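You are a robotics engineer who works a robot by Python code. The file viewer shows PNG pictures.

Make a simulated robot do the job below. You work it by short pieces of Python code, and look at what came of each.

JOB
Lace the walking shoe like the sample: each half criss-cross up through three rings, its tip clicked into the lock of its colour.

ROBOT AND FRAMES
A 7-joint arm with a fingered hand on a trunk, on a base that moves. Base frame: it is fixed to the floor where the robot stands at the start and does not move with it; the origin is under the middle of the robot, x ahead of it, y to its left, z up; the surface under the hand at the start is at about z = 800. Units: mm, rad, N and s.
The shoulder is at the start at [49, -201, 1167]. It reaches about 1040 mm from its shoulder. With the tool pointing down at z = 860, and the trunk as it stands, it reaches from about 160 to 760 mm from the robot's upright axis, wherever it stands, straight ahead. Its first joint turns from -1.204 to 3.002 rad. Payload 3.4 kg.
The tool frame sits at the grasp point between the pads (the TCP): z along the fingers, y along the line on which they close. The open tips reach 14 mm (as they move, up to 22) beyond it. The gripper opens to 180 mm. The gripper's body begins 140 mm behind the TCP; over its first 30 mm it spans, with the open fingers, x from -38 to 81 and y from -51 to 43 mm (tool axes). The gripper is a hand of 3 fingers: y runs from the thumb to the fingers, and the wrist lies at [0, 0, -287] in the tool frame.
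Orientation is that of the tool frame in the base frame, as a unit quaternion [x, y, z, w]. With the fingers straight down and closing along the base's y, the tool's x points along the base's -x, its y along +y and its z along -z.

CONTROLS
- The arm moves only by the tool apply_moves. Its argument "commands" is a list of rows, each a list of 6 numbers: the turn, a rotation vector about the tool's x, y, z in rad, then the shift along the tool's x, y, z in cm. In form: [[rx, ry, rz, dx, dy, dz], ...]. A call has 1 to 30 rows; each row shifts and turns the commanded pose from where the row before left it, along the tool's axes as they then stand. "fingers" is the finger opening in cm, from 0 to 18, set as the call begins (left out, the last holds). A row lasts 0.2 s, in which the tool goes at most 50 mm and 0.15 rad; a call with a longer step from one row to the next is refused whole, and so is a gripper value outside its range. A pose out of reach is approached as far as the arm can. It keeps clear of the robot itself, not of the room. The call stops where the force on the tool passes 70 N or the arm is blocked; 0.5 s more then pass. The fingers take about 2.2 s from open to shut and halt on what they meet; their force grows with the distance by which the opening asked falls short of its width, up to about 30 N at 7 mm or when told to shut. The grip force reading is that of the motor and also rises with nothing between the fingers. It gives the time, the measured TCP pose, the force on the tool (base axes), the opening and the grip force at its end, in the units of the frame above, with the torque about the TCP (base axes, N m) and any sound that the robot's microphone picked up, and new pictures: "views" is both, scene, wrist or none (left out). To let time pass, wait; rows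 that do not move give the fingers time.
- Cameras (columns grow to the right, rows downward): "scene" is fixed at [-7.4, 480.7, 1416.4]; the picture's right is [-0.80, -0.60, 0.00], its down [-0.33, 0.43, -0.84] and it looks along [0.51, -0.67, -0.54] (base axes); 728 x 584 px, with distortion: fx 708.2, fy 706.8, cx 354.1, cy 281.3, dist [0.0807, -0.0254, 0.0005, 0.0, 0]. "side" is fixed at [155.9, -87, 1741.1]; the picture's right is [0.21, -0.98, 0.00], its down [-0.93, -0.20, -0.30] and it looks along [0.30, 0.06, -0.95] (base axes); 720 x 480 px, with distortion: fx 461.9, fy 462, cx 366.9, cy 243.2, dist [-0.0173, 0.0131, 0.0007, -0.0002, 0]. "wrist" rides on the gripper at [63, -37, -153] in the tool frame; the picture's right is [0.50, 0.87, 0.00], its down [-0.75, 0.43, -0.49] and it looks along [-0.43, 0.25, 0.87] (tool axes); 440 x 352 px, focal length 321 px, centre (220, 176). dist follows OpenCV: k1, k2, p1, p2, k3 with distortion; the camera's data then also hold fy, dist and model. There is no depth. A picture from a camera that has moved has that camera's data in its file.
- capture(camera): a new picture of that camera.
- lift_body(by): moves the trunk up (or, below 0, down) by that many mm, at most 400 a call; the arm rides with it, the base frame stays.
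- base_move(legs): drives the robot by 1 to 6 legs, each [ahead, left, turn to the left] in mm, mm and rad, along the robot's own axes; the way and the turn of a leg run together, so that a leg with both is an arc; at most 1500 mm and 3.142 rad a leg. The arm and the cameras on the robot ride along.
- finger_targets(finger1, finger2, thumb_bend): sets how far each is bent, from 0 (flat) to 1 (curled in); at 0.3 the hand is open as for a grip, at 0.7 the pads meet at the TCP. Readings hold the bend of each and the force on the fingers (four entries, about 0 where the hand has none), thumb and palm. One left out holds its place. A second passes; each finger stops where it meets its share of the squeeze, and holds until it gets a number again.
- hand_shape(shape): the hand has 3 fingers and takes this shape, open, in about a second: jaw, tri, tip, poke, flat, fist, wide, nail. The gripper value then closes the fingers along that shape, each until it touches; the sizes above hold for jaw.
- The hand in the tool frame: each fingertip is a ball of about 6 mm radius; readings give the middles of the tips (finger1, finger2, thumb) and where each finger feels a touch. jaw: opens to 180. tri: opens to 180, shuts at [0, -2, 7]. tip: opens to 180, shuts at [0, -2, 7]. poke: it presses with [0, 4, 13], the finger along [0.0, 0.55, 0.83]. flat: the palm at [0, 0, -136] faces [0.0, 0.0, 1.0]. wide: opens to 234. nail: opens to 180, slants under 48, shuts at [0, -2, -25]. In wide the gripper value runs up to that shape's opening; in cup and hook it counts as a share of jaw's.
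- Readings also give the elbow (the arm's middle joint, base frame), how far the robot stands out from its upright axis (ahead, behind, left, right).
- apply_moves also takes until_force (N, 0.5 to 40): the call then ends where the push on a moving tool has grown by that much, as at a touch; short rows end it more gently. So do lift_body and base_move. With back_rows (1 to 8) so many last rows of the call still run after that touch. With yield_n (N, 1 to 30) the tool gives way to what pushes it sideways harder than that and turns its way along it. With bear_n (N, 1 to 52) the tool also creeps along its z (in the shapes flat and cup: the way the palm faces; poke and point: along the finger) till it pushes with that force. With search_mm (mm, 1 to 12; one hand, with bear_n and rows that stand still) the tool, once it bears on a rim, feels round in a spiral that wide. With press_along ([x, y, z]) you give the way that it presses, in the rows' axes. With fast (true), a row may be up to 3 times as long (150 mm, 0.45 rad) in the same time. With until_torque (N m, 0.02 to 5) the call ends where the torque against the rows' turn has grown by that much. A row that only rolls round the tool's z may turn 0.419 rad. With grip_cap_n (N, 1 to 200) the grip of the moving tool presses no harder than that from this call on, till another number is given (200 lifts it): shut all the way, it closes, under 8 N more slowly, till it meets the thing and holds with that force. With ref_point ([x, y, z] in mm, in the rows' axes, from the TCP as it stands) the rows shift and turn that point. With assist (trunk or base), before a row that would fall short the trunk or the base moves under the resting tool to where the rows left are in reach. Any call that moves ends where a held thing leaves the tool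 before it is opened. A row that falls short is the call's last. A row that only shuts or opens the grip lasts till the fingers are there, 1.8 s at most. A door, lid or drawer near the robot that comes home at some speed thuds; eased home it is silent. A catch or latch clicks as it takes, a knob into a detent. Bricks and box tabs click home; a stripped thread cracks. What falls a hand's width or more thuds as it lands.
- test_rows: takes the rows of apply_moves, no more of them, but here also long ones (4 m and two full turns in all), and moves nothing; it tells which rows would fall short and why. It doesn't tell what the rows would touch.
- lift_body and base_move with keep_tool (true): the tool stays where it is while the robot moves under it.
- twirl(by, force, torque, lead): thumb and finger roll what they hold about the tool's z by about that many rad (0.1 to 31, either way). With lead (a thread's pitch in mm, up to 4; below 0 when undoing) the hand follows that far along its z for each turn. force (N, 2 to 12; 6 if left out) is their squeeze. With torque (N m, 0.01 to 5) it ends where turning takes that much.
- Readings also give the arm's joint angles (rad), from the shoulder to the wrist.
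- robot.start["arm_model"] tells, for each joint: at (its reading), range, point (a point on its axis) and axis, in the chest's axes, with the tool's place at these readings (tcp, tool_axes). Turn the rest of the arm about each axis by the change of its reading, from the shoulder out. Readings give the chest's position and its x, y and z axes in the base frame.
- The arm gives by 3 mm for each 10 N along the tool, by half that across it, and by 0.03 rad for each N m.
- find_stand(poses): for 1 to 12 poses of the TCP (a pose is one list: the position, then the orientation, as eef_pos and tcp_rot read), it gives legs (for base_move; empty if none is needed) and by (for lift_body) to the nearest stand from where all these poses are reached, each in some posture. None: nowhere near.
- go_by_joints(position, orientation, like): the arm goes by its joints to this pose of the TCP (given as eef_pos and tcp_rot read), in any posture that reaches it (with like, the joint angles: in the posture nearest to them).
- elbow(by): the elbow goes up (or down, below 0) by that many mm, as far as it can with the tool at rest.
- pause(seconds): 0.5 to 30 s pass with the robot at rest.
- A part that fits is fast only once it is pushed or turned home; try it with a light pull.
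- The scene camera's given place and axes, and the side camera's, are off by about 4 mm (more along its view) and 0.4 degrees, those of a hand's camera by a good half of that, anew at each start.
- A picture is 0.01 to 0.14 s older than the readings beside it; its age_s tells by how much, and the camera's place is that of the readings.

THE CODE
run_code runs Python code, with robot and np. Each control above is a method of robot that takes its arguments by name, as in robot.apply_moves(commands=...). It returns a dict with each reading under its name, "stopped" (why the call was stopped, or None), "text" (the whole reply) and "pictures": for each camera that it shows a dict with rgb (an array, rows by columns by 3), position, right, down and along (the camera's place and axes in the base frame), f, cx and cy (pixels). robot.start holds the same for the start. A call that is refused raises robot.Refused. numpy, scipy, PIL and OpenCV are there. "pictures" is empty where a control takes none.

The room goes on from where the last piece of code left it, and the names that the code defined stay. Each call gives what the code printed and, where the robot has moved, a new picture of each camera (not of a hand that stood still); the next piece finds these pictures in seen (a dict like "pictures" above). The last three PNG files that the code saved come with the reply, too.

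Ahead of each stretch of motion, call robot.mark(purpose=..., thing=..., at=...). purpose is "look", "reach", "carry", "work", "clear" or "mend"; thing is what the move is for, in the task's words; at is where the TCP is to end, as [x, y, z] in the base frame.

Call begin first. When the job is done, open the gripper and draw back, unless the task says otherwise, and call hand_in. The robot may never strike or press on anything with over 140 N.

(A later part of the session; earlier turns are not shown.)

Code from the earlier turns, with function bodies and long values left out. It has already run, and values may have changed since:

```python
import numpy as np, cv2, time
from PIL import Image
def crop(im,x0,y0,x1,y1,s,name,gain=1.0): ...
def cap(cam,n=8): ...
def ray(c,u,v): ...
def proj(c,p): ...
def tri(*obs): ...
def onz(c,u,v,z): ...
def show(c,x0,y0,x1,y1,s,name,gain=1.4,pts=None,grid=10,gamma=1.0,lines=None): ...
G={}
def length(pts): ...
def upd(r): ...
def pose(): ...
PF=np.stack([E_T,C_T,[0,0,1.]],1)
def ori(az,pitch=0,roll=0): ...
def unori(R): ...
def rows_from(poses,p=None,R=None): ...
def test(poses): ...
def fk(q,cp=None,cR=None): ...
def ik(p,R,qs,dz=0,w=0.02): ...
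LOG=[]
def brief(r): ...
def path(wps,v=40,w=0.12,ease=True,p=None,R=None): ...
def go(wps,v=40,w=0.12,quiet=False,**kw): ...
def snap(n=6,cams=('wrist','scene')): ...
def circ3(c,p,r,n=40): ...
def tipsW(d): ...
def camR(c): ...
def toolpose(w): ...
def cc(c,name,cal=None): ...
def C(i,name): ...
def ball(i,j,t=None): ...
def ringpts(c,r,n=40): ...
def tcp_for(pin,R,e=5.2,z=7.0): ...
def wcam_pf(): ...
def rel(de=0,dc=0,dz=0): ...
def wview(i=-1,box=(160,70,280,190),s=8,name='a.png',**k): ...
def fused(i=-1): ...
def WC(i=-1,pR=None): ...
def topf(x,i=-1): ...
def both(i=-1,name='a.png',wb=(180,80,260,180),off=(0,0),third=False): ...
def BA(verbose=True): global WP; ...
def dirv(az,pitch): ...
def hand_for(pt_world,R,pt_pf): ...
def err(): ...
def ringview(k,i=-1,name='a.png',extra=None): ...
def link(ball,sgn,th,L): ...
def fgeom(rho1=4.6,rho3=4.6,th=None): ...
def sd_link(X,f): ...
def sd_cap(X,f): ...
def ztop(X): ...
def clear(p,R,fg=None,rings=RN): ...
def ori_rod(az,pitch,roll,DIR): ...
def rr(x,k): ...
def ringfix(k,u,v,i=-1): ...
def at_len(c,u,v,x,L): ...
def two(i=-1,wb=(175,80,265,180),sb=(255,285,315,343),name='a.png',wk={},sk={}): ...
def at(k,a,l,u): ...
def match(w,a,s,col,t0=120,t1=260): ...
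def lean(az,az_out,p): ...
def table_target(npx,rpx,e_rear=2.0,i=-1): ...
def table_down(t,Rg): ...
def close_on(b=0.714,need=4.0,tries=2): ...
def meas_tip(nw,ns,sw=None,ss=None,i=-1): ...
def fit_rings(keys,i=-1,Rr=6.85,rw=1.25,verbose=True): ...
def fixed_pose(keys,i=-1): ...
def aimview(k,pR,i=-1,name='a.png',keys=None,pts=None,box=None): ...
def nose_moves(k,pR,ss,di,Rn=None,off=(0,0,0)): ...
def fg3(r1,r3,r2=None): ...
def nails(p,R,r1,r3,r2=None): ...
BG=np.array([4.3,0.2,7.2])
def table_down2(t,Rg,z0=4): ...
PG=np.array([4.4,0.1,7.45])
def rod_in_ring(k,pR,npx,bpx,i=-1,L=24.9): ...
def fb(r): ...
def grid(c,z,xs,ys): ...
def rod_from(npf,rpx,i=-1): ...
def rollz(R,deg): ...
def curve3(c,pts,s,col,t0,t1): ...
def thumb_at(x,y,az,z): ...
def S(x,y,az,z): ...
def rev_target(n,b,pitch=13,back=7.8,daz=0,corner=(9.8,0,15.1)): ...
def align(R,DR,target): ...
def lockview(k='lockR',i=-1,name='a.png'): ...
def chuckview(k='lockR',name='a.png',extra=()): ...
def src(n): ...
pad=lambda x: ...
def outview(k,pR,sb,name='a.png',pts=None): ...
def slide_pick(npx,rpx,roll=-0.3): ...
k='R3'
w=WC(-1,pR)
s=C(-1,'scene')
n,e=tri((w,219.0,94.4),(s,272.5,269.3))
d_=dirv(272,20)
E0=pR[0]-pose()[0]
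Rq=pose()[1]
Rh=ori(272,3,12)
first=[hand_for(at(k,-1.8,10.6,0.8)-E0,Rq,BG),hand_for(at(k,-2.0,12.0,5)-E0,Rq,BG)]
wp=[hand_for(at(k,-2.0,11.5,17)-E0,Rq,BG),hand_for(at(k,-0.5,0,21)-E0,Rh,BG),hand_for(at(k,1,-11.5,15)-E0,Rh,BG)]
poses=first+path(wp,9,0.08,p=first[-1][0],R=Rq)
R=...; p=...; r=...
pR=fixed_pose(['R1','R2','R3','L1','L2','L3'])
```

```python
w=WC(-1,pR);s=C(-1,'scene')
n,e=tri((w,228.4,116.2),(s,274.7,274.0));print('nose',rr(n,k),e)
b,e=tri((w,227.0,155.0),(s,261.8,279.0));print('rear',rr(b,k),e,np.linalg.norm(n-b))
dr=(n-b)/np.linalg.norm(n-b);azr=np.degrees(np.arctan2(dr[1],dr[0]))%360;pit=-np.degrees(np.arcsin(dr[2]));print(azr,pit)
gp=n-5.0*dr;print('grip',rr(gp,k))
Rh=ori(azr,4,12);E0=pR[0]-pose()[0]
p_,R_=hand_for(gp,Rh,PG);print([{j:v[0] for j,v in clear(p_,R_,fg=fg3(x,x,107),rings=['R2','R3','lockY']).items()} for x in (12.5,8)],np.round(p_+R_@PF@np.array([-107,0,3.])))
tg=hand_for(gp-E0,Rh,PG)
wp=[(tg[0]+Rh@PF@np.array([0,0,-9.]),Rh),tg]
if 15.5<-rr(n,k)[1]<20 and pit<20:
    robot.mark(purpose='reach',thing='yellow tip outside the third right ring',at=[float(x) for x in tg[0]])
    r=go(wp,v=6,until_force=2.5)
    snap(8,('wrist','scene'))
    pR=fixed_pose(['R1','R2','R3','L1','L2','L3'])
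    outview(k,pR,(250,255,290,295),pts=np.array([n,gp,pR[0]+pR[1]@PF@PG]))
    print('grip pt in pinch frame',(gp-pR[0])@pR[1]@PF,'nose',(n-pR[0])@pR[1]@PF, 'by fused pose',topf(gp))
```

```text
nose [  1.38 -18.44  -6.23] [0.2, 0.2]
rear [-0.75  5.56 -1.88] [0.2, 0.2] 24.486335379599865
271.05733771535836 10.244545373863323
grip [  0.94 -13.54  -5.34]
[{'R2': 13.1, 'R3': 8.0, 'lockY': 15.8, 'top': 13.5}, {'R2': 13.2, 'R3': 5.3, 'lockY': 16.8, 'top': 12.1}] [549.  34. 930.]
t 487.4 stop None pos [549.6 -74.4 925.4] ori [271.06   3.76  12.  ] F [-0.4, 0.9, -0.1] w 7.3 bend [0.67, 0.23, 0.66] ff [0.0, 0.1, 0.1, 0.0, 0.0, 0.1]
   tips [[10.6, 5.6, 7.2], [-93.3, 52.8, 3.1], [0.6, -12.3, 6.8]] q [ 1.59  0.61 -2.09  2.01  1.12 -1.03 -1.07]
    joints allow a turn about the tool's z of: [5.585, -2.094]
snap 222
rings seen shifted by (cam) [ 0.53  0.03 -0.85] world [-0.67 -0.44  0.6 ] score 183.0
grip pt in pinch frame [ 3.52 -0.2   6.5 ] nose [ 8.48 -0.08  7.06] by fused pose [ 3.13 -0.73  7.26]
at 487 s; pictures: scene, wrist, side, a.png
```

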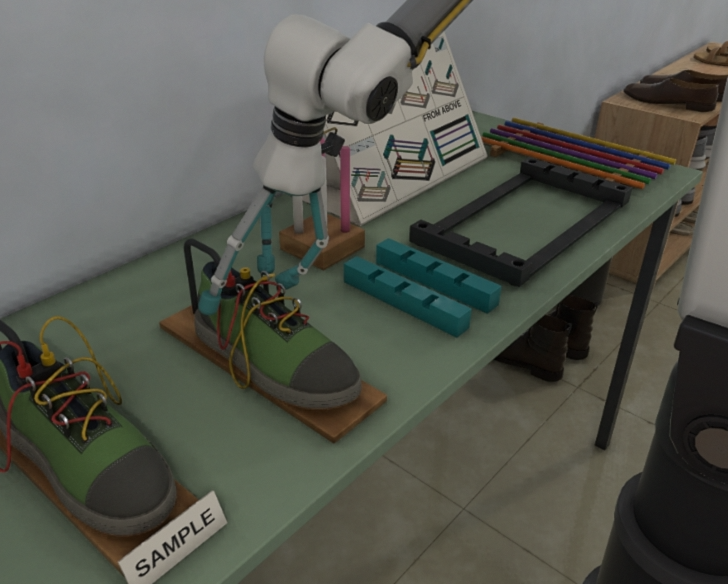

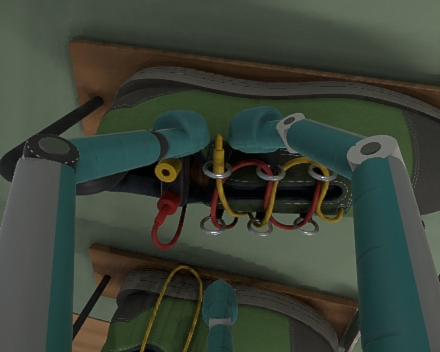

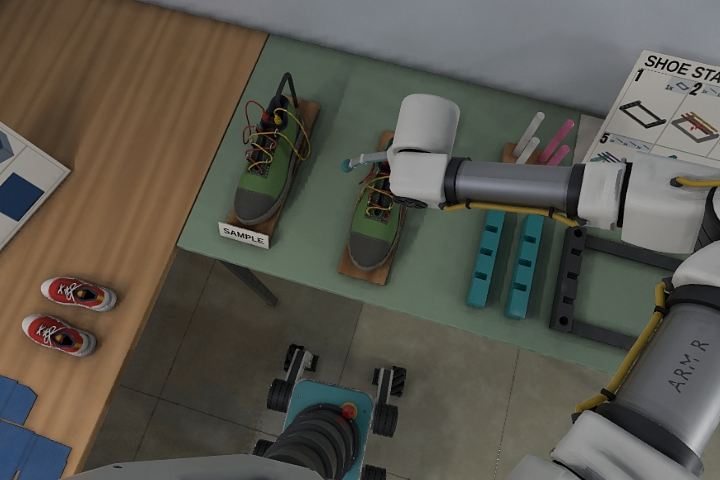

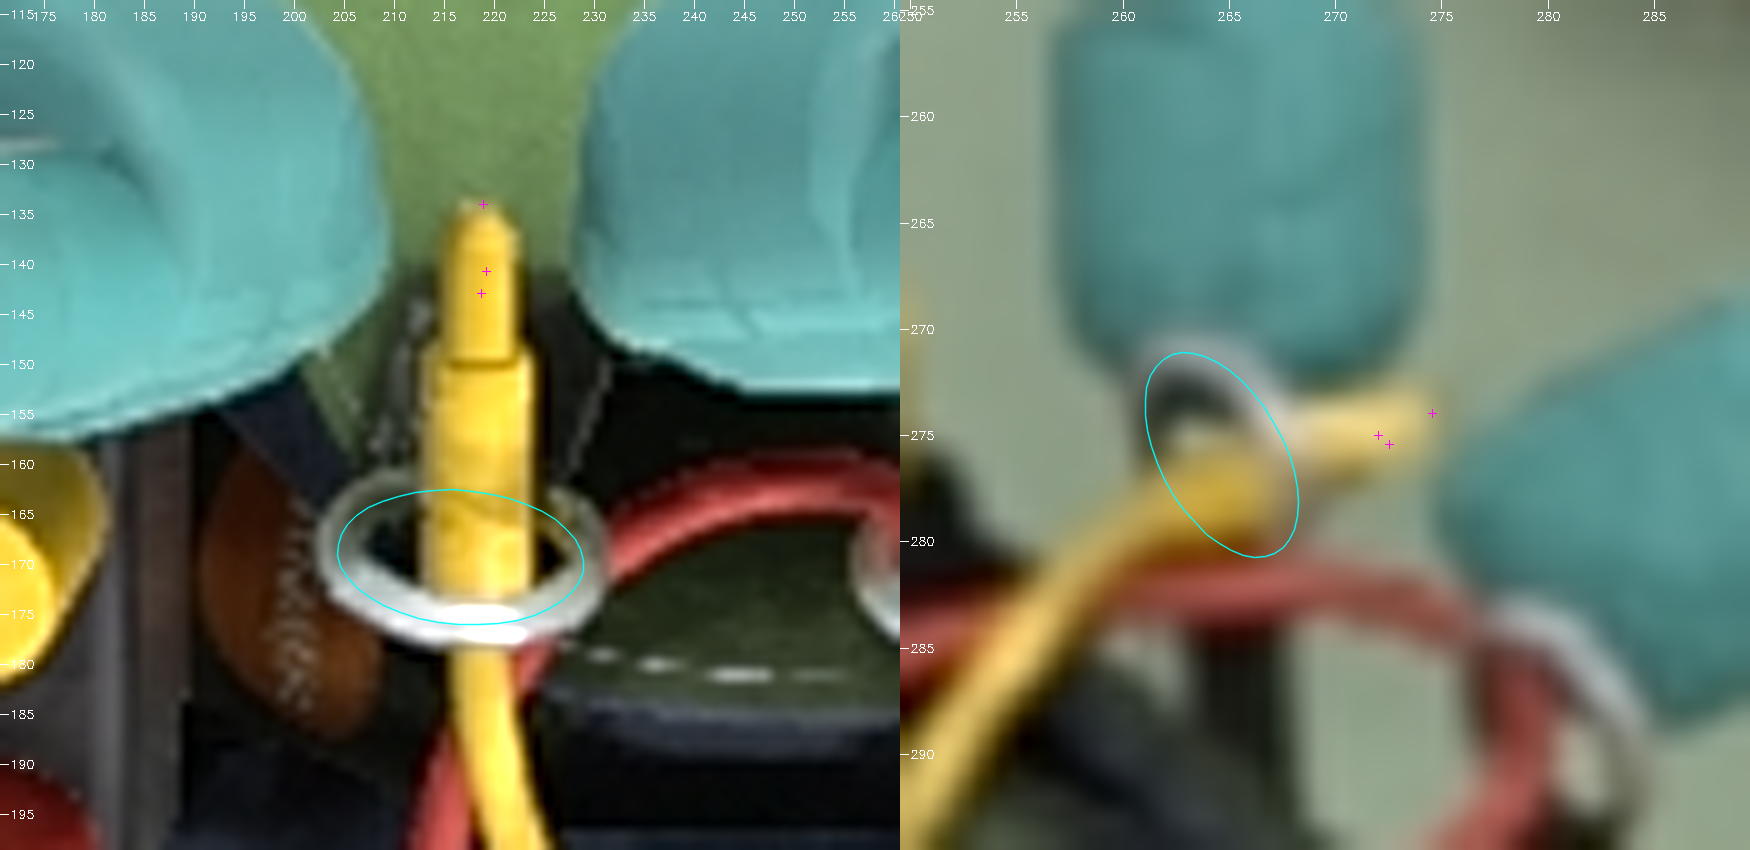

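```python
r=upd(robot.apply_moves(commands=rows_from([rel(-1.0,-0.2,-0.1)]*2)))
snap(4,('wrist',))
r=upd(robot.finger_targets(finger1=0.700,thumb_bend=0.700));brief(r)
if min(r['finger forces'][0],r['finger forces'][4])<1.3:
    r=upd(robot.finger_targets(finger1=0.7015,thumb_bend=0.7015));brief(r)
print(np.array(r['fingertips'])@PF,[np.round(np.array(t)@PF,1).tolist() for t in r.get('touch',[]) if t is not None and not isinstance(t,str)])
snap(8,('wrist','scene'))
ims=[show(C(i,'wrist'),200,120,240,185,12,None,3.0,gamma=0.65,grid=5) for i in (181,204,-2,-1)]
Image.fromarray(np.hstack(ims)).save('a.png')
sd=C(169,'side');print([np.round(onz(sd,*uv,810)) for uv in ((386,285),(425,135))])
for i in (131,132,133): print(i,np.round(LOG[i]['tips']@PF,1).tolist())
```

```text
snap 223
t 489.3 stop None pos [551.  -72.6 924.3] ori [271.07   3.81  12.1 ] F [-0.9, -0.2, -0.4] w 0.1 bend [0.69, 0.23, 0.7] ff [1.3, 0.0, 0.1, 0.0, 1.4, 0.1]
   tips [[6.0, 3.7, 7.7], [-93.3, 52.8, 3.1], [-0.4, -6.1, 7.3]] q [ 1.59  0.6  -2.09  2.    1.12 -1.03 -1.07]
    mean force: [-0.1, 0.16, 0.0] | touch: [[3.7, 0.6, 5.9], -, [3.5, -2.4, 6.4]]
[[   3.35    6.2     7.7 ]
 [-107.2    -0.92    3.1 ]
 [   2.7    -5.48    7.3 ]] [[2.9, 2.4, 5.9], [4.2, -0.3, 6.4]]
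snap 224
[array([364., -84., 810.]), array([ 725., -101.,  810.])]
131 [[2.2, 4.6, 5.5], [-134.7, -0.4, -12.2], [1.8, -3.7, 5.6]]
132 [[2.2, 4.6, 5.5], [-134.7, -0.4, -12.2], [1.8, -3.7, 5.6]]
133 [[2.2, 4.6, 5.5], [-134.7, -0.4, -12.2], [1.8, -3.7, 5.6]]
at 489 s; pictures: scene, wrist, side, a.png
```

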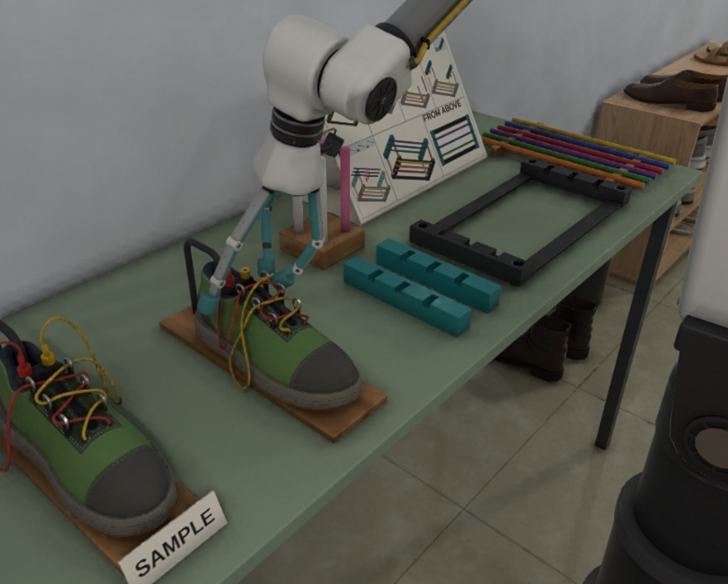

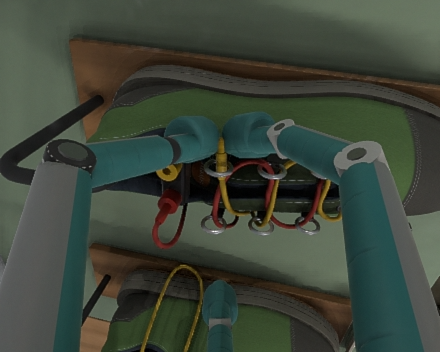

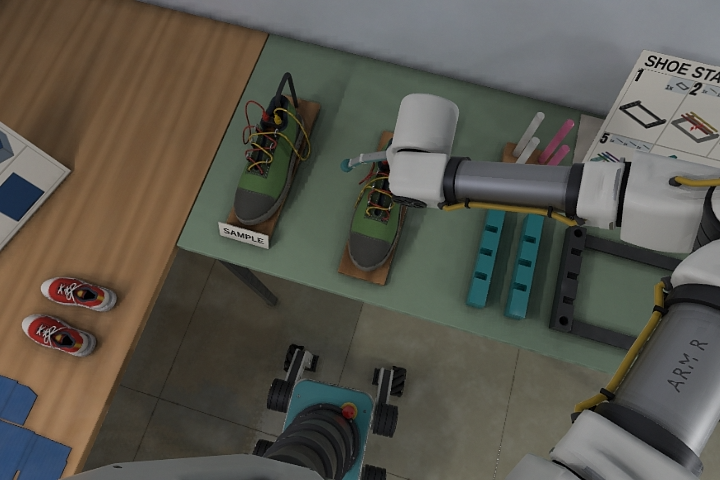

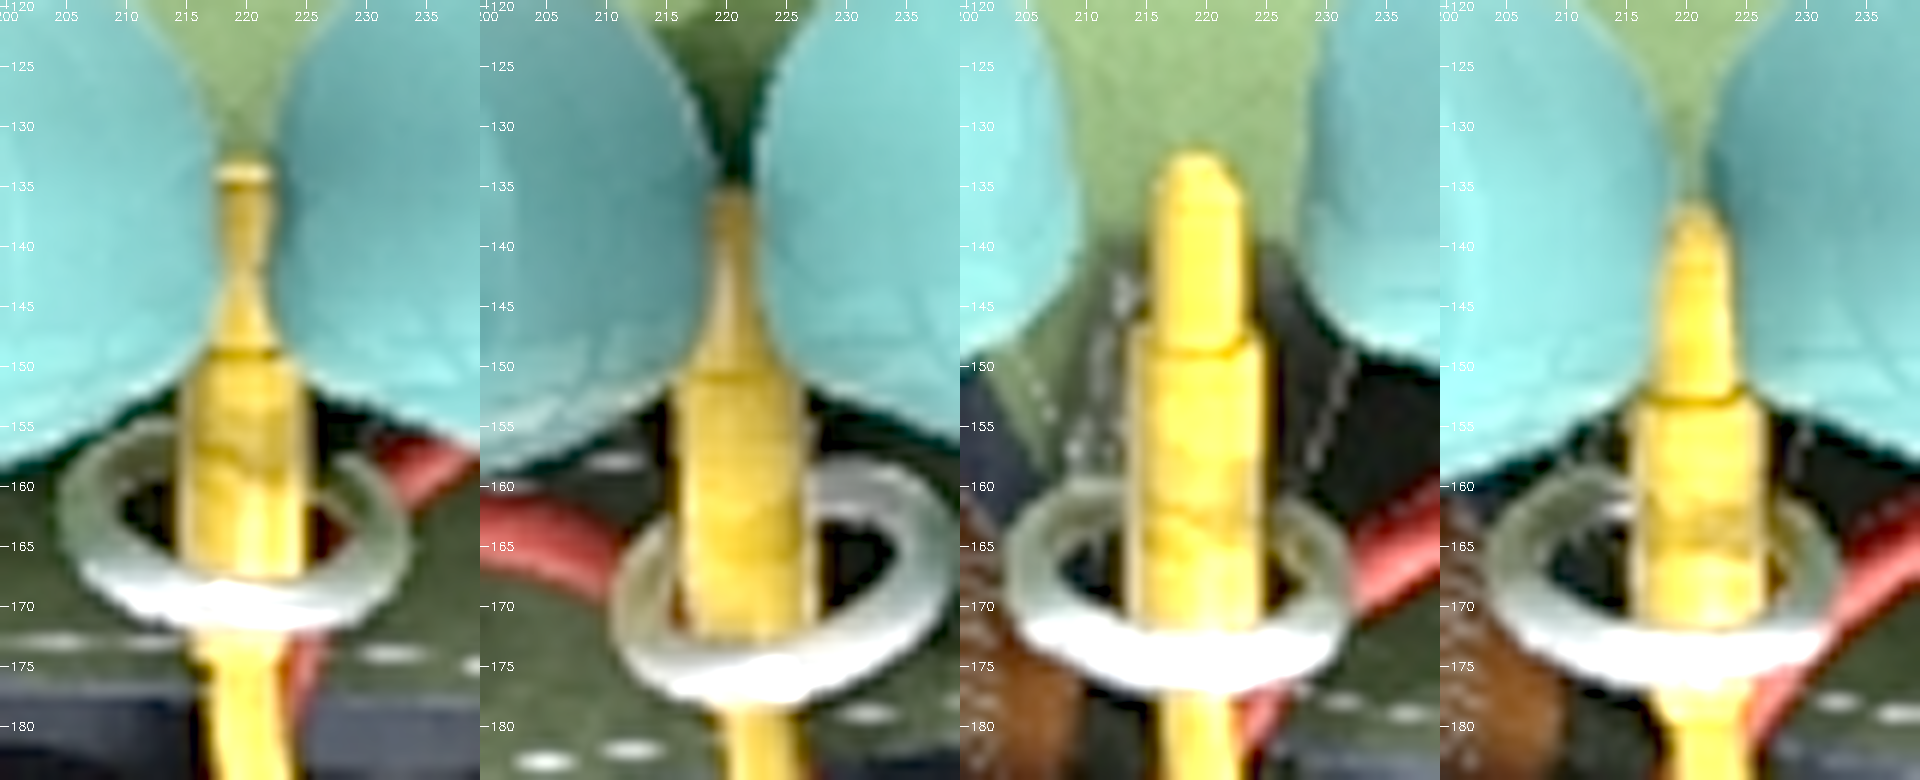

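```python
robot.mark(purpose='mend',thing='pinch on the yellow tip outside the third right ring',at=[float(x) for x in rel(0,0,-1.9)[0]])
r=upd(robot.finger_targets(finger1=0.682,thumb_bend=0.682));brief(r)
r=upd(robot.apply_moves(commands=rows_from([rel(-0.3,0,-1.0),rel(-0.5,0,-1.9),rel(-0.5,0,-1.9)])));brief(r)
snap(10,('wrist','scene'))
pR=fixed_pose(['R1','R2','R3','L1','L2','L3'])
outview(k,pR,(250,255,290,295),pts=np.array([pR[0]+pR[1]@PF@PG]))
print('PG rel ring',rr(pR[0]+pR[1]@PF@PG,k))
for i in (222,223,224):
    q=fixed_pose(['R1','R2','R3','L1','L2','L3'],i);print(i,rr(q[0]+q[1]@PF@PG,k))
Image.fromarray(np.hstack([show(C(i,'scene'),252,258,286,290,18,None,1.8,gamma=.85,grid=5) for i in (222,224,-1)])).save('b.png')
```

```text
t 490.7 stop None pos [551.  -72.7 924.3] ori [271.07   3.81  12.1 ] F [-0.6, -0.2, -0.4] w 3.4 bend [0.68, 0.23, 0.68] ff [0.0, 0.0, 0.1, 0.0, 0.0, 0.0]
   tips [[9.1, 4.7, 7.3], [-93.3, 52.8, 3.1], [0.1, -11.3, 8.0]] q [ 1.59  0.6  -2.09  2.    1.12 -1.03 -1.07]
    mean force: [0.1, 0.16, 0.33]
t 491.4 stop None pos [551.4 -72.5 925.4] ori [271.07   3.81  12.1 ] F [-0.4, -0.2, -0.4] w 3.8 bend [0.68, 0.23, 0.68] ff [0.1, 0.1, 0.0, 0.0, 0.1, 0.0]
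   tips [[9.3, 4.9, 7.2], [-93.3, 52.8, 3.1], [0.1, -11.3, 8.0]] q [ 1.6   0.6  -2.09  2.01  1.12 -1.03 -1.06]
    joints allow a turn about the tool's z of: [5.585, -2.094]
snap 225
rings seen shifted by (cam) [-0.33 -0.35  0.29] world [ 0.41 -0.13 -0.36] score 146.6
PG rel ring [  1.46 -12.51  -3.61]
rings seen shifted by (cam) [ 0.53  0.03 -0.85] world [-0.67 -0.44  0.6 ] score 183.0
222 [  0.92 -14.37  -6.39]
rings seen shifted by (cam) [0.15 0.58 0.01] world [-0.21  0.49  0.27] score 186.4
223 [  1.45 -13.33  -6.72]
rings seen shifted by (cam) [0.22 0.5  0.52] world [-0.18  0.71 -0.2 ] score 146.9
224 [  1.5  -13.45  -6.14]
at 491 s; pictures: scene, wrist, side, a.png, b.png
```

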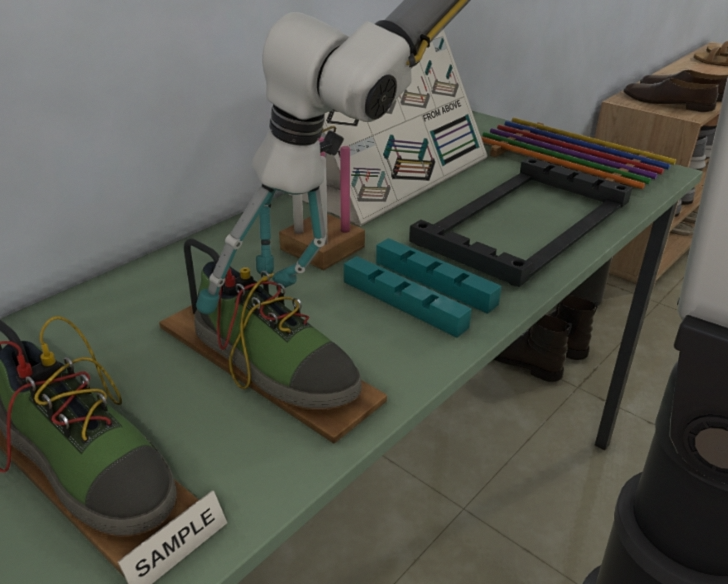

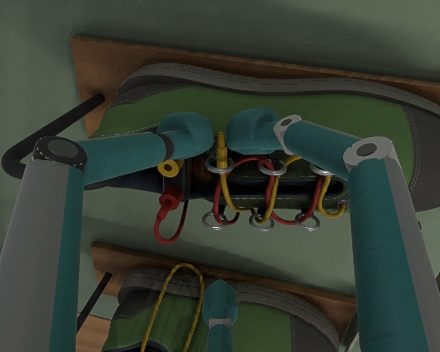

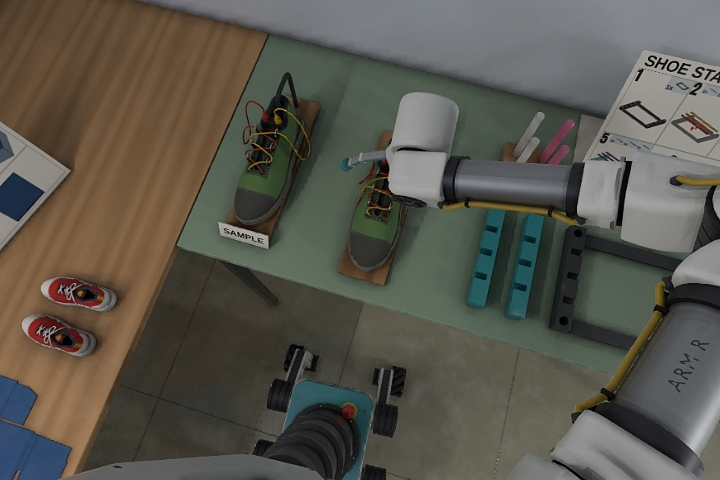

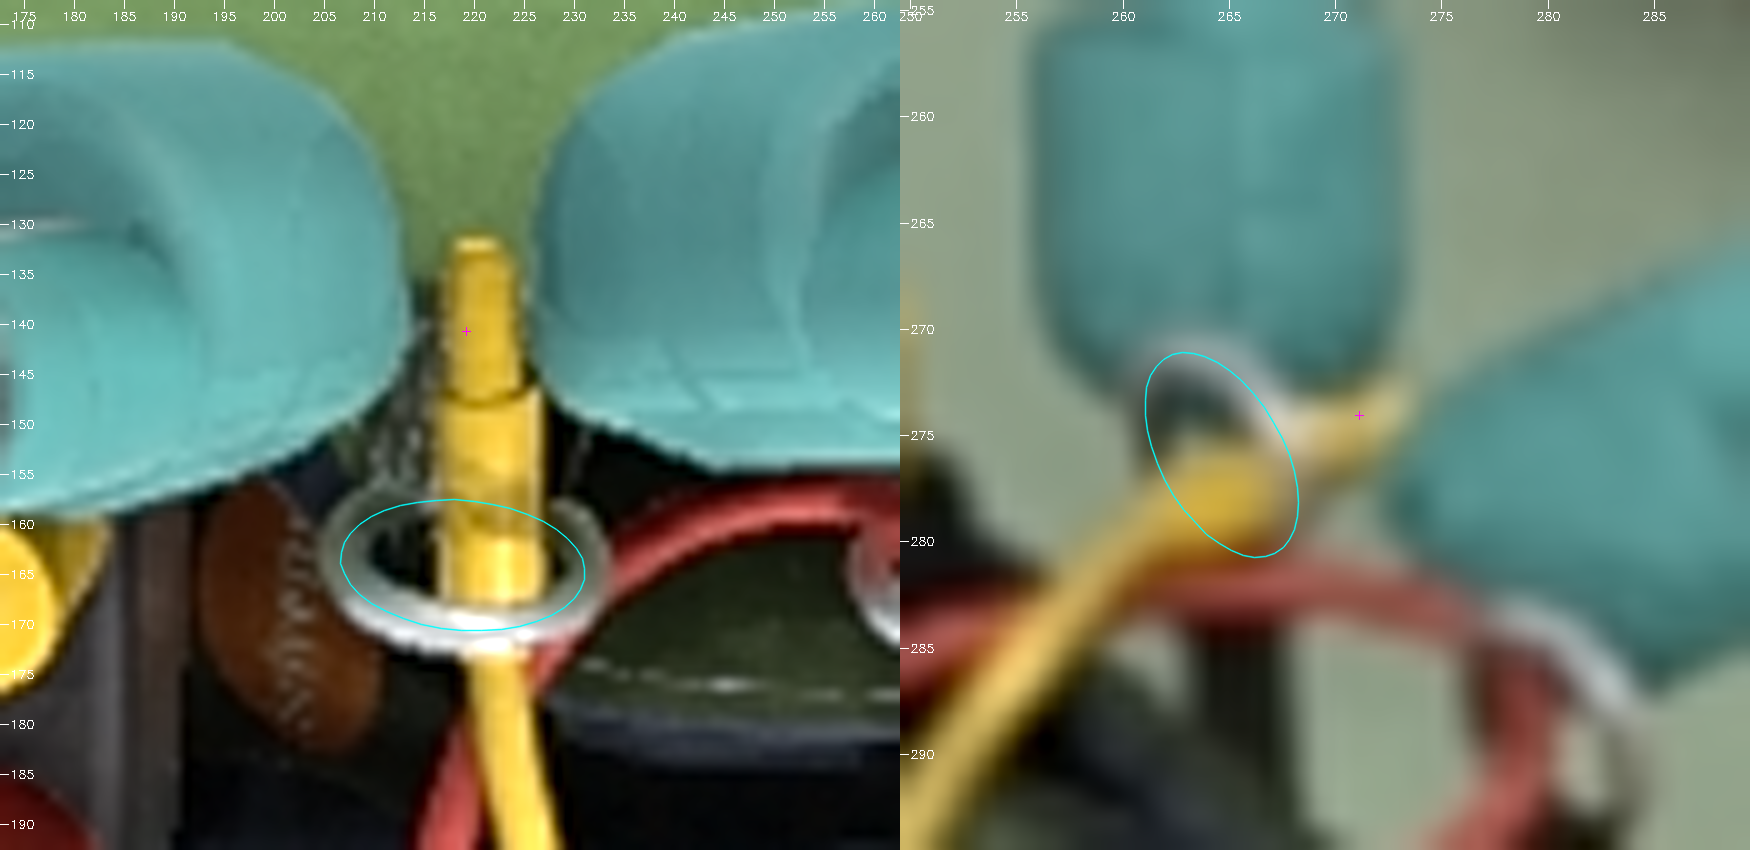

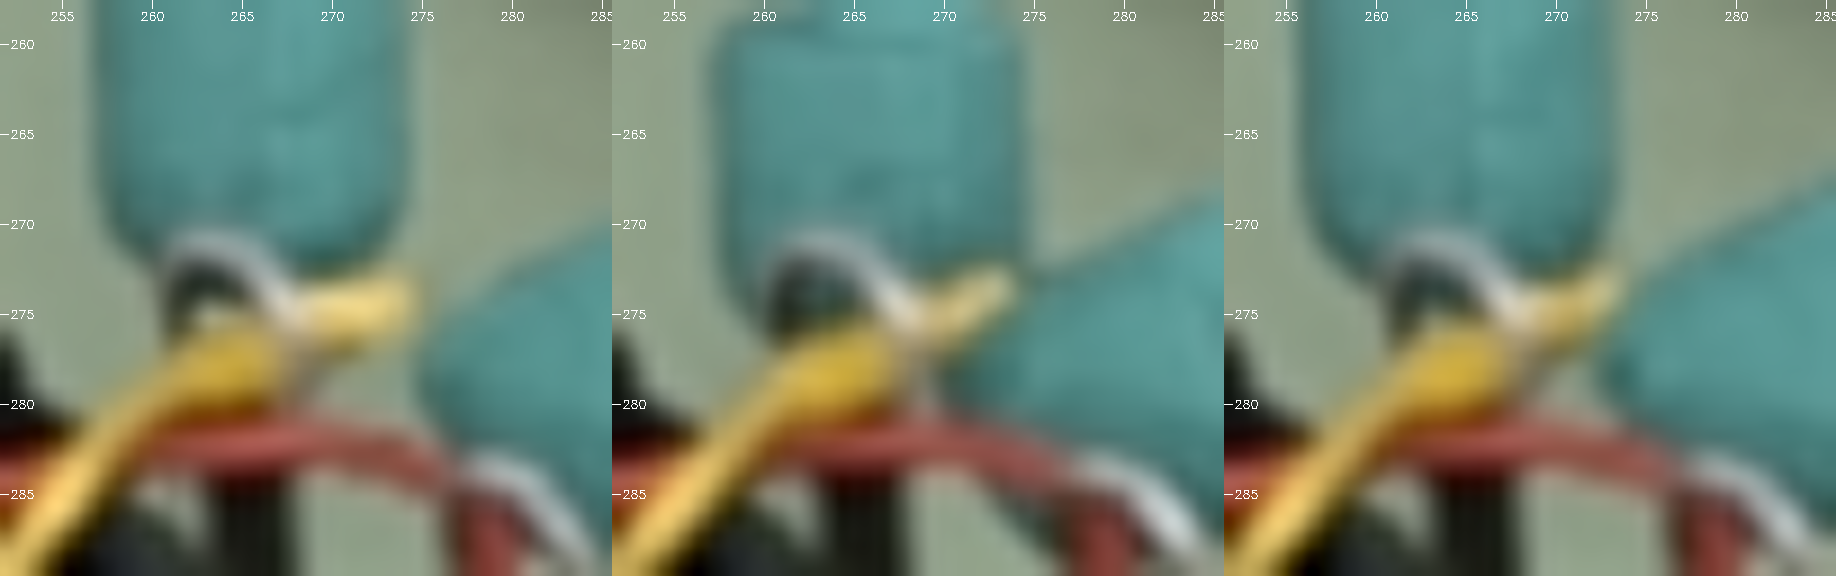

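```python
w=WC(-1,pR);s=C(-1,'scene')
n,e=tri((w,220.3,131.1),(s,273.9,273.1));print('nose',rr(n,k),e,(n-pR[0])@pR[1]@PF, 'fused',meas_tip((220.3,131.1),(273.9,273.1)))
b,e=tri((w,222.3,172),(s,261.5,279.3));print('rear',rr(b,k),e,np.linalg.norm(n-b))
dr=(n-b)/np.linalg.norm(n-b);gp=n-5*dr;print('grip',rr(gp,k),(gp-pR[0])@pR[1]@PF)
q=fixed_pose(['R1','R2','R3','L1','L2','L3'],224)
n_,e=tri((WC(224,q),220.5,136.3),(C(224,'scene'),273.8,272.9));print('last pinch nose',rr(n_,k),(n_-q[0])@q[1]@PF)
q=fixed_pose(['R1','R2','R3','L1','L2','L3'],180)
n_,e=tri((WC(180,q),219.4,129.3),(C(180,'scene'),305.2,298.6));print('good pinch nose',(n_-q[0])@q[1]@PF,meas_tip((219.4,129.3),(305.2,298.6),i=180))
```

```text
nose [9.76 0.66 7.94] [0.1, 0.1]
nose [  1.58 -17.72  -4.7 ] [0.1, 0.1] [9.66 0.6  8.11] fused [9.76 0.66 7.94]
rear [-1.7   6.5  -1.68] [0.5, 0.5] 24.62689722964252
grip [  0.91 -12.8   -4.09] [4.67 0.76 7.78]
rings seen shifted by (cam) [0.22 0.5  0.52] world [-0.18  0.71 -0.2 ] score 146.9
last pinch nose [  0.86 -17.16  -3.92] [7.88 0.54 4.84]
rings seen shifted by (cam) [-0.86  0.6  -0.23] world [0.67 0.42 0.73] score 127.0
nose [10.87  0.38  8.  ] [0.2, 0.2]
good pinch nose [10.78 -0.08  7.71] [10.87  0.38  8.  ]
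at 491 s; pictures: none, as the robot has not moved
```

```python
r=upd(robot.finger_targets(finger1=0.700,thumb_bend=0.700));brief(r)
if min(r['finger forces'][0],r['finger forces'][4])<1.3:
    r=upd(robot.finger_targets(finger1=0.7015,thumb_bend=0.7015));brief(r)
print(np.array(r['fingertips'])@PF,[np.round(np.array(t)@PF,1).tolist() for t in r.get('touch',[]) if t is not None and not isinstance(t,str)])
snap(8,('wrist','scene'))
ims=[show(C(i,'wrist'),200,120,240,185,12,None,3.0,gamma=0.65,grid=5) for i in (181,204,-2,-1)]
Image.fromarray(np.hstack(ims)).save('a.png')
p,R=pose();Rl=ori(243);d0=dr
first=[(p+3*d0+[0,0,0.7],R),(p+9*d0+[0,0,2.0],R)]
wp=[(p+22*d0+[0,0,9],ori(270,9,10)),(np.array([540,-138,955.]),ori(263,12,5)),(np.array([505,-190,940.]),ori(250,6,0)),(np.array([485,-201,885.]),ori(244,2,0)),(np.array([481,-201,832.]),Rl)]
poses=first+path(wp,30,0.12,p=first[-1][0],R=R)+[(np.array([480.5,-201.5,822.]),Rl),(np.array([480.2,-202,817.6]),Rl)]
for p_,R_ in poses:
    f2=p_+R_@PF@np.array([-107,0,3.]);print(np.round(p_),np.round(f2),np.round(rr(f2,'R3')),round(float(f2[2]-ztop(f2[None])[0])) if abs(rr(f2,'R1')[1]-21)<50 else '')
```

```text
t 492.7 stop None pos [551.3 -72.5 925.4] ori [271.07   3.81  12.1 ] F [-0.9, 0.6, 0.2] w 0.0 bend [0.69, 0.23, 0.7] ff [2.1, 0.0, 0.0, 0.1, 2.1, 0.1]
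   tips [[6.7, 5.0, 7.7], [-93.3, 52.8, 3.1], [0.2, -6.2, 8.9]] q [ 1.6   0.6  -2.09  2.01  1.12 -1.03 -1.06]
    mean force: [-0.02, -0.14, -0.1] | touch: [[4.4, 0.6, 8.0], -, [2.6, -2.8, 9.3]]
[[   3.3     7.68    7.7 ]
 [-107.2    -0.92    3.1 ]
 [   3.27   -5.27    8.9 ]] [[3.5, 2.7, 8.0], [3.7, -1.1, 9.3]]
snap 226
[551. -75. 926.] [550.  31. 930.] [-9. 95.  7.] 
[552. -81. 926.] [551.  26. 930.] [-8. 89.  8.] 
[552. -89. 929.] [552.  18. 939.] [-6. 81. 16.] 
[ 548. -109.  940.] [553.  -3. 956.] [-3. 60. 33.] 73
[ 541. -133.  952.] [553. -29. 971.] [-2. 35. 48.] 63
[ 528. -156.  950.] [549. -53. 965.] [-4. 11. 43.] 56
[ 512. -179.  943.] [544. -77. 954.] [ -7. -14.  31.] 65
[ 500. -193.  927.] [539. -93. 933.] [-11. -30.  10.] 
[ 491. -198.  901.] [ 535. -100.  904.] [-15. -38. -19.] 
[ 484. -201.  874.] [ 531. -105.  874.] [-18. -43. -49.] 
[ 482. -201.  846.] [ 530. -105.  844.] [-19. -43. -79.] 
[ 481. -201.  832.] [ 530. -106.  829.] [-20. -43. -94.] 
[ 480. -202.  822.] [ 529. -106.  819.] [ -20.  -44. -104.] 
[ 480. -202.  818.] [ 529. -107.  815.] [ -20.  -45. -108.]
at 493 s; pictures: scene, wrist, side, a.png
```

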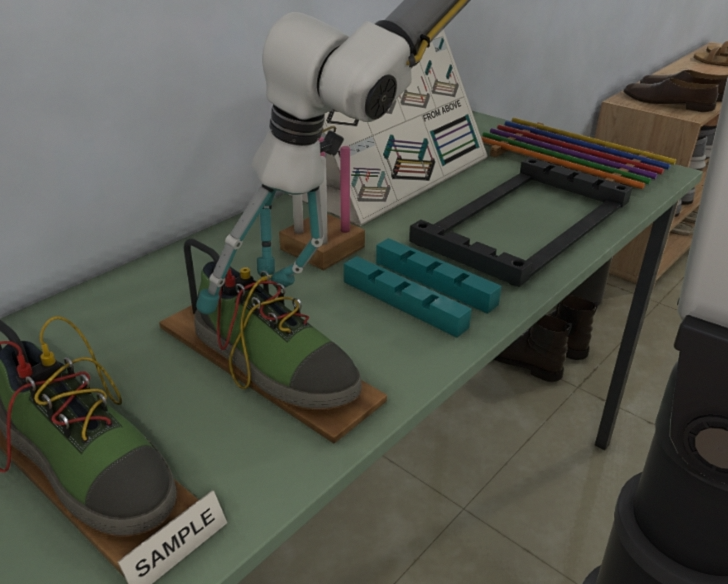

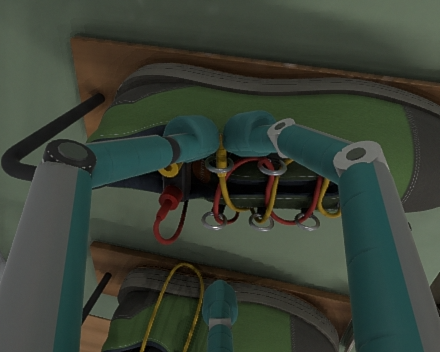

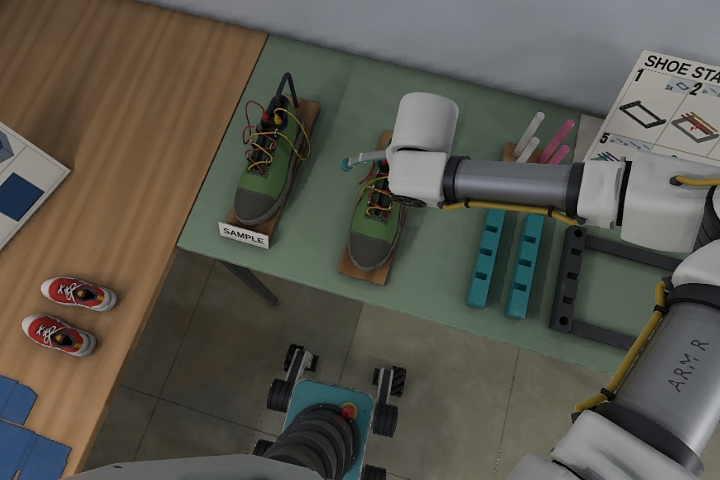

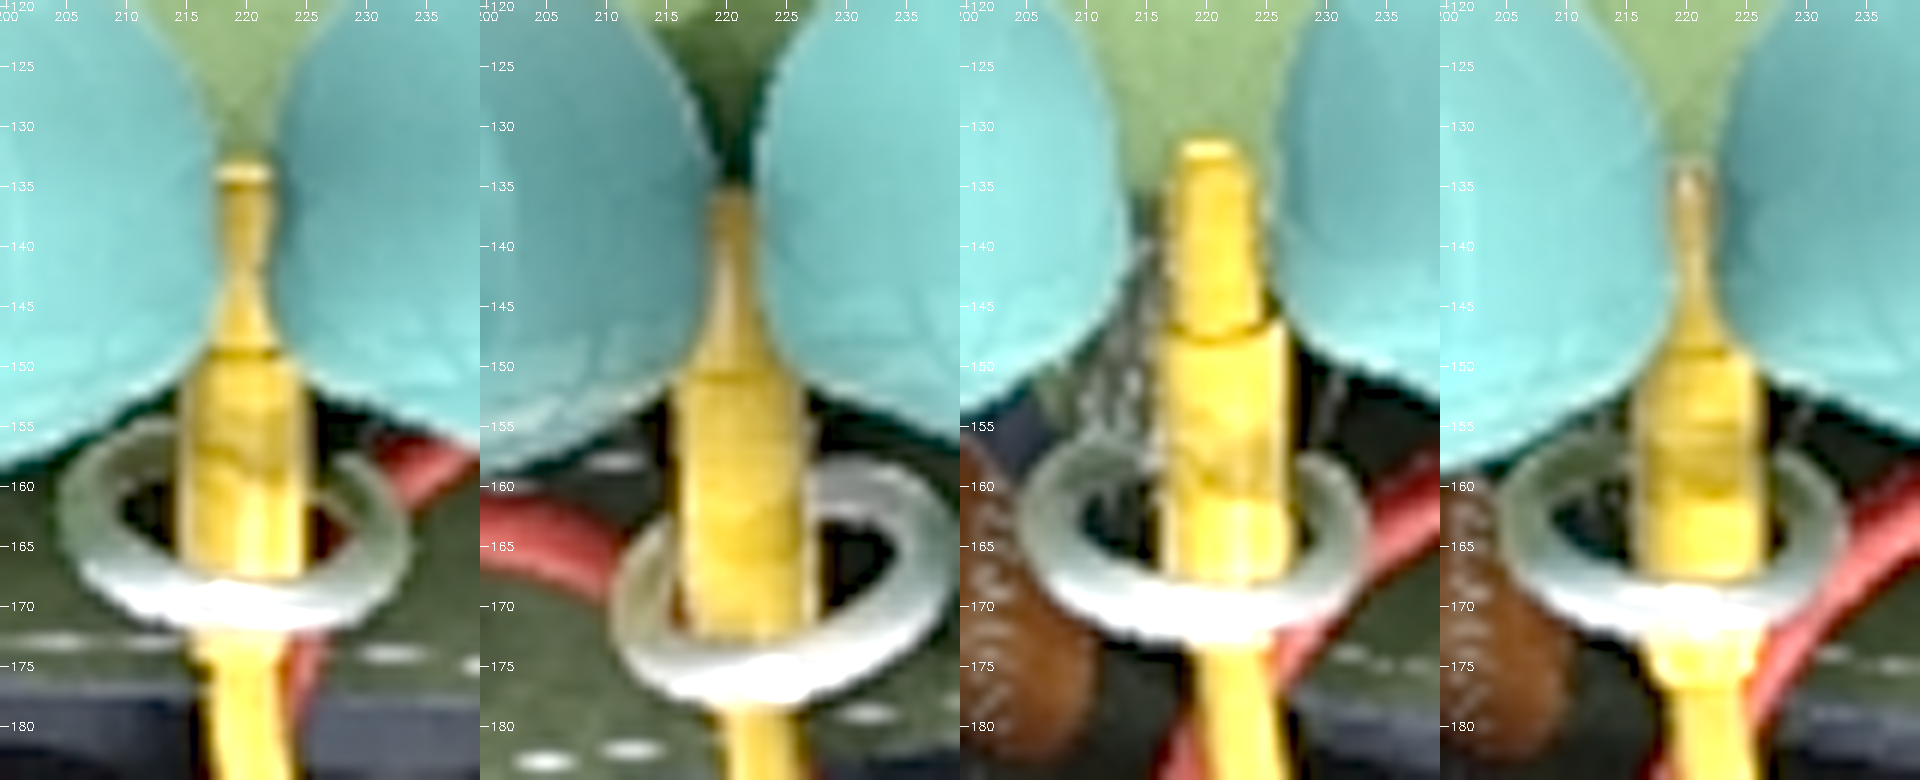

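```python
s=C(169,'scene');sd=C(169,'side')
print('stand foot',[np.round(onz(s,*uv,800)) for uv in ((323,269),(280,249),(365,246))],'block foot',[np.round(onz(s,*uv,800)) for uv in ((344,281),(459,333))])
print('dowel tops',tri((s,321,157),(sd,527,139)) ,tri((s,295.5,148),(sd,540,115)))
p,R=pose();Rl=ori(234);d0=dr
first=[(p+3*d0+[0,0,0.7],R),(p+9*d0+[0,0,2.0],R)]
wp=[(p+22*d0+[0,0,9],ori(270,9,10)),(np.array([543,-138,956.]),ori(259,13,5)),(np.array([520,-186,940.]),ori(243,7,0)),(np.array([508,-195,885.]),ori(236,2,0)),(np.array([505.5,-195.5,832.]),Rl)]
poses=first+path(wp,30,0.12,p=first[-1][0],R=R)+[(np.array([505,-196,822.]),Rl),(np.array([504.6,-196.5,817.6]),Rl)]
for p_,R_ in poses:
    f2=p_+R_@PF@np.array([-107,0,3.]);print(np.round(p_),np.round(f2),np.round(rr(f2,'R3')),np.round(np.linalg.norm(f2-G['lockR']-[0,0,20])),np.round(np.linalg.norm(f2-G['lockY'])))
test(poses+[(np.array([500,-196,860.]),ori(150)),(np.array([507,-192,830.]),ori(50,13,-1.5)),(np.array([507,-192,816.]),ori(50,13,-1.5)),(np.array([530,-290,1025.]),ori(78,5)),(np.array([575,-110,985.]),ori(90,-60)),(np.array([582,-72,945.]),ori(100,-68,-17))])
```

```text
stand foot [array([ 631., -274.,  800.]), array([ 731., -279.,  800.]), array([ 622., -378.,  800.])] block foot [array([ 581., -267.,  800.]), array([ 364., -260.,  800.])]
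dowel tops (array([ 640.7 , -282.67,  993.87]), [3.3, 3.3]) (array([ 706.93, -302.9 ,  983.69]), [0.5, 0.5])
[551. -75. 926.] [550.  31. 930.] [-9. 95.  7.] 74.0 95.0
[552. -81. 926.] [551.  26. 930.] [-8. 89.  8.] 68.0 90.0
[552. -89. 929.] [552.  18. 939.] [-6. 81. 16.] 60.0 83.0
[ 549. -110.  941.] [557.  -5. 957.] [ 0. 59. 34.] 41.0 68.0
[ 544. -135.  954.] [562. -31. 975.] [ 8. 33. 52.] 38.0 61.0
[ 535. -154.  951.] [565. -53. 968.] [12. 12. 45.] 38.0 48.0
[ 526. -173.  944.] [567. -75. 958.] [ 16. -10.  35.] 48.0 41.0
[ 518. -187.  932.] [568. -93. 940.] [ 18. -28.  17.] 64.0 42.0
[ 512. -192.  904.] [ 568. -101.  908.] [ 18. -36. -15.] 80.0 48.0
[ 508. -195.  875.] [ 568. -107.  875.] [ 19. -42. -47.] 103.0 70.0
[ 506. -195.  846.] [ 568. -108.  844.] [ 19. -43. -78.] 126.0 95.0
[ 506. -196.  832.] [ 568. -109.  829.] [ 19. -44. -94.] 139.0 109.0
[ 505. -196.  822.] [ 568. -109.  819.] [  19.  -45. -104.] 148.0 118.0
[ 505. -196.  818.] [ 567. -110.  815.] [  18.  -45. -108.] 152.0 122.0
every row is in reach
fingertips at the last pose, as now bent (base frame): [[591.0, -64.0, 948.0], [589.0, -109.0, 846.0], [577.0, -63.0, 946.0]]
at 493 s; pictures: scene, wrist, side
```

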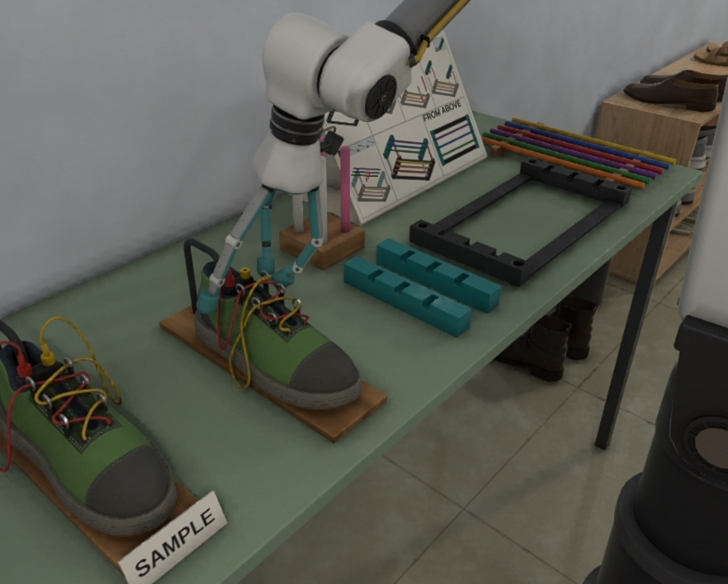

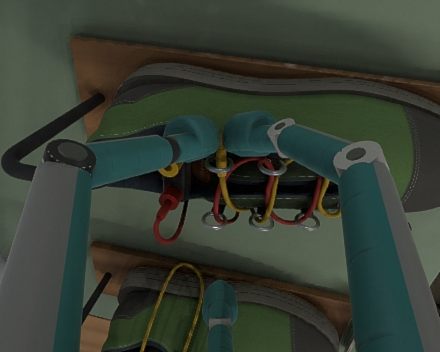

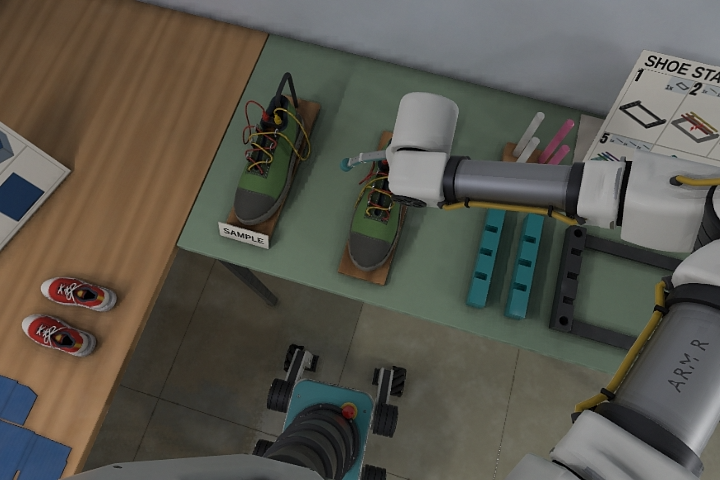

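```python
robot.mark(purpose='carry',thing='yellow lace through the third right ring',at=[float(x) for x in poses[-1][0]])
r=upd(robot.apply_moves(commands=rows_from(poses)));brief(r)
snap(4,('wrist','scene','side'))
both(wb=(180,100,260,200))
```

```text
t 495.9 stop None pos [ 504.5 -197.   821.6] ori [234.13  -0.25  -0.07] F [-0.4, 0.7, -0.2] w 0.0 bend [0.69, 0.23, 0.7] ff [2.1, 0.1, 0.0, 0.0, 2.1, 0.0]
   tips [[6.9, 4.3, 7.5], [-93.3, 52.8, 3.1], [0.2, -6.2, 8.9]] q [ 1.46  0.74 -2.14  1.87  1.25 -1.   -0.73]
    touch: [[3.2, 1.2, 8.5], -, [2.0, -3.1, 9.2]] | joints allow a turn about the tool's z of: [3.84, -2.269]
snap 227
at 496 s; pictures: scene, wrist, side, a.png
```

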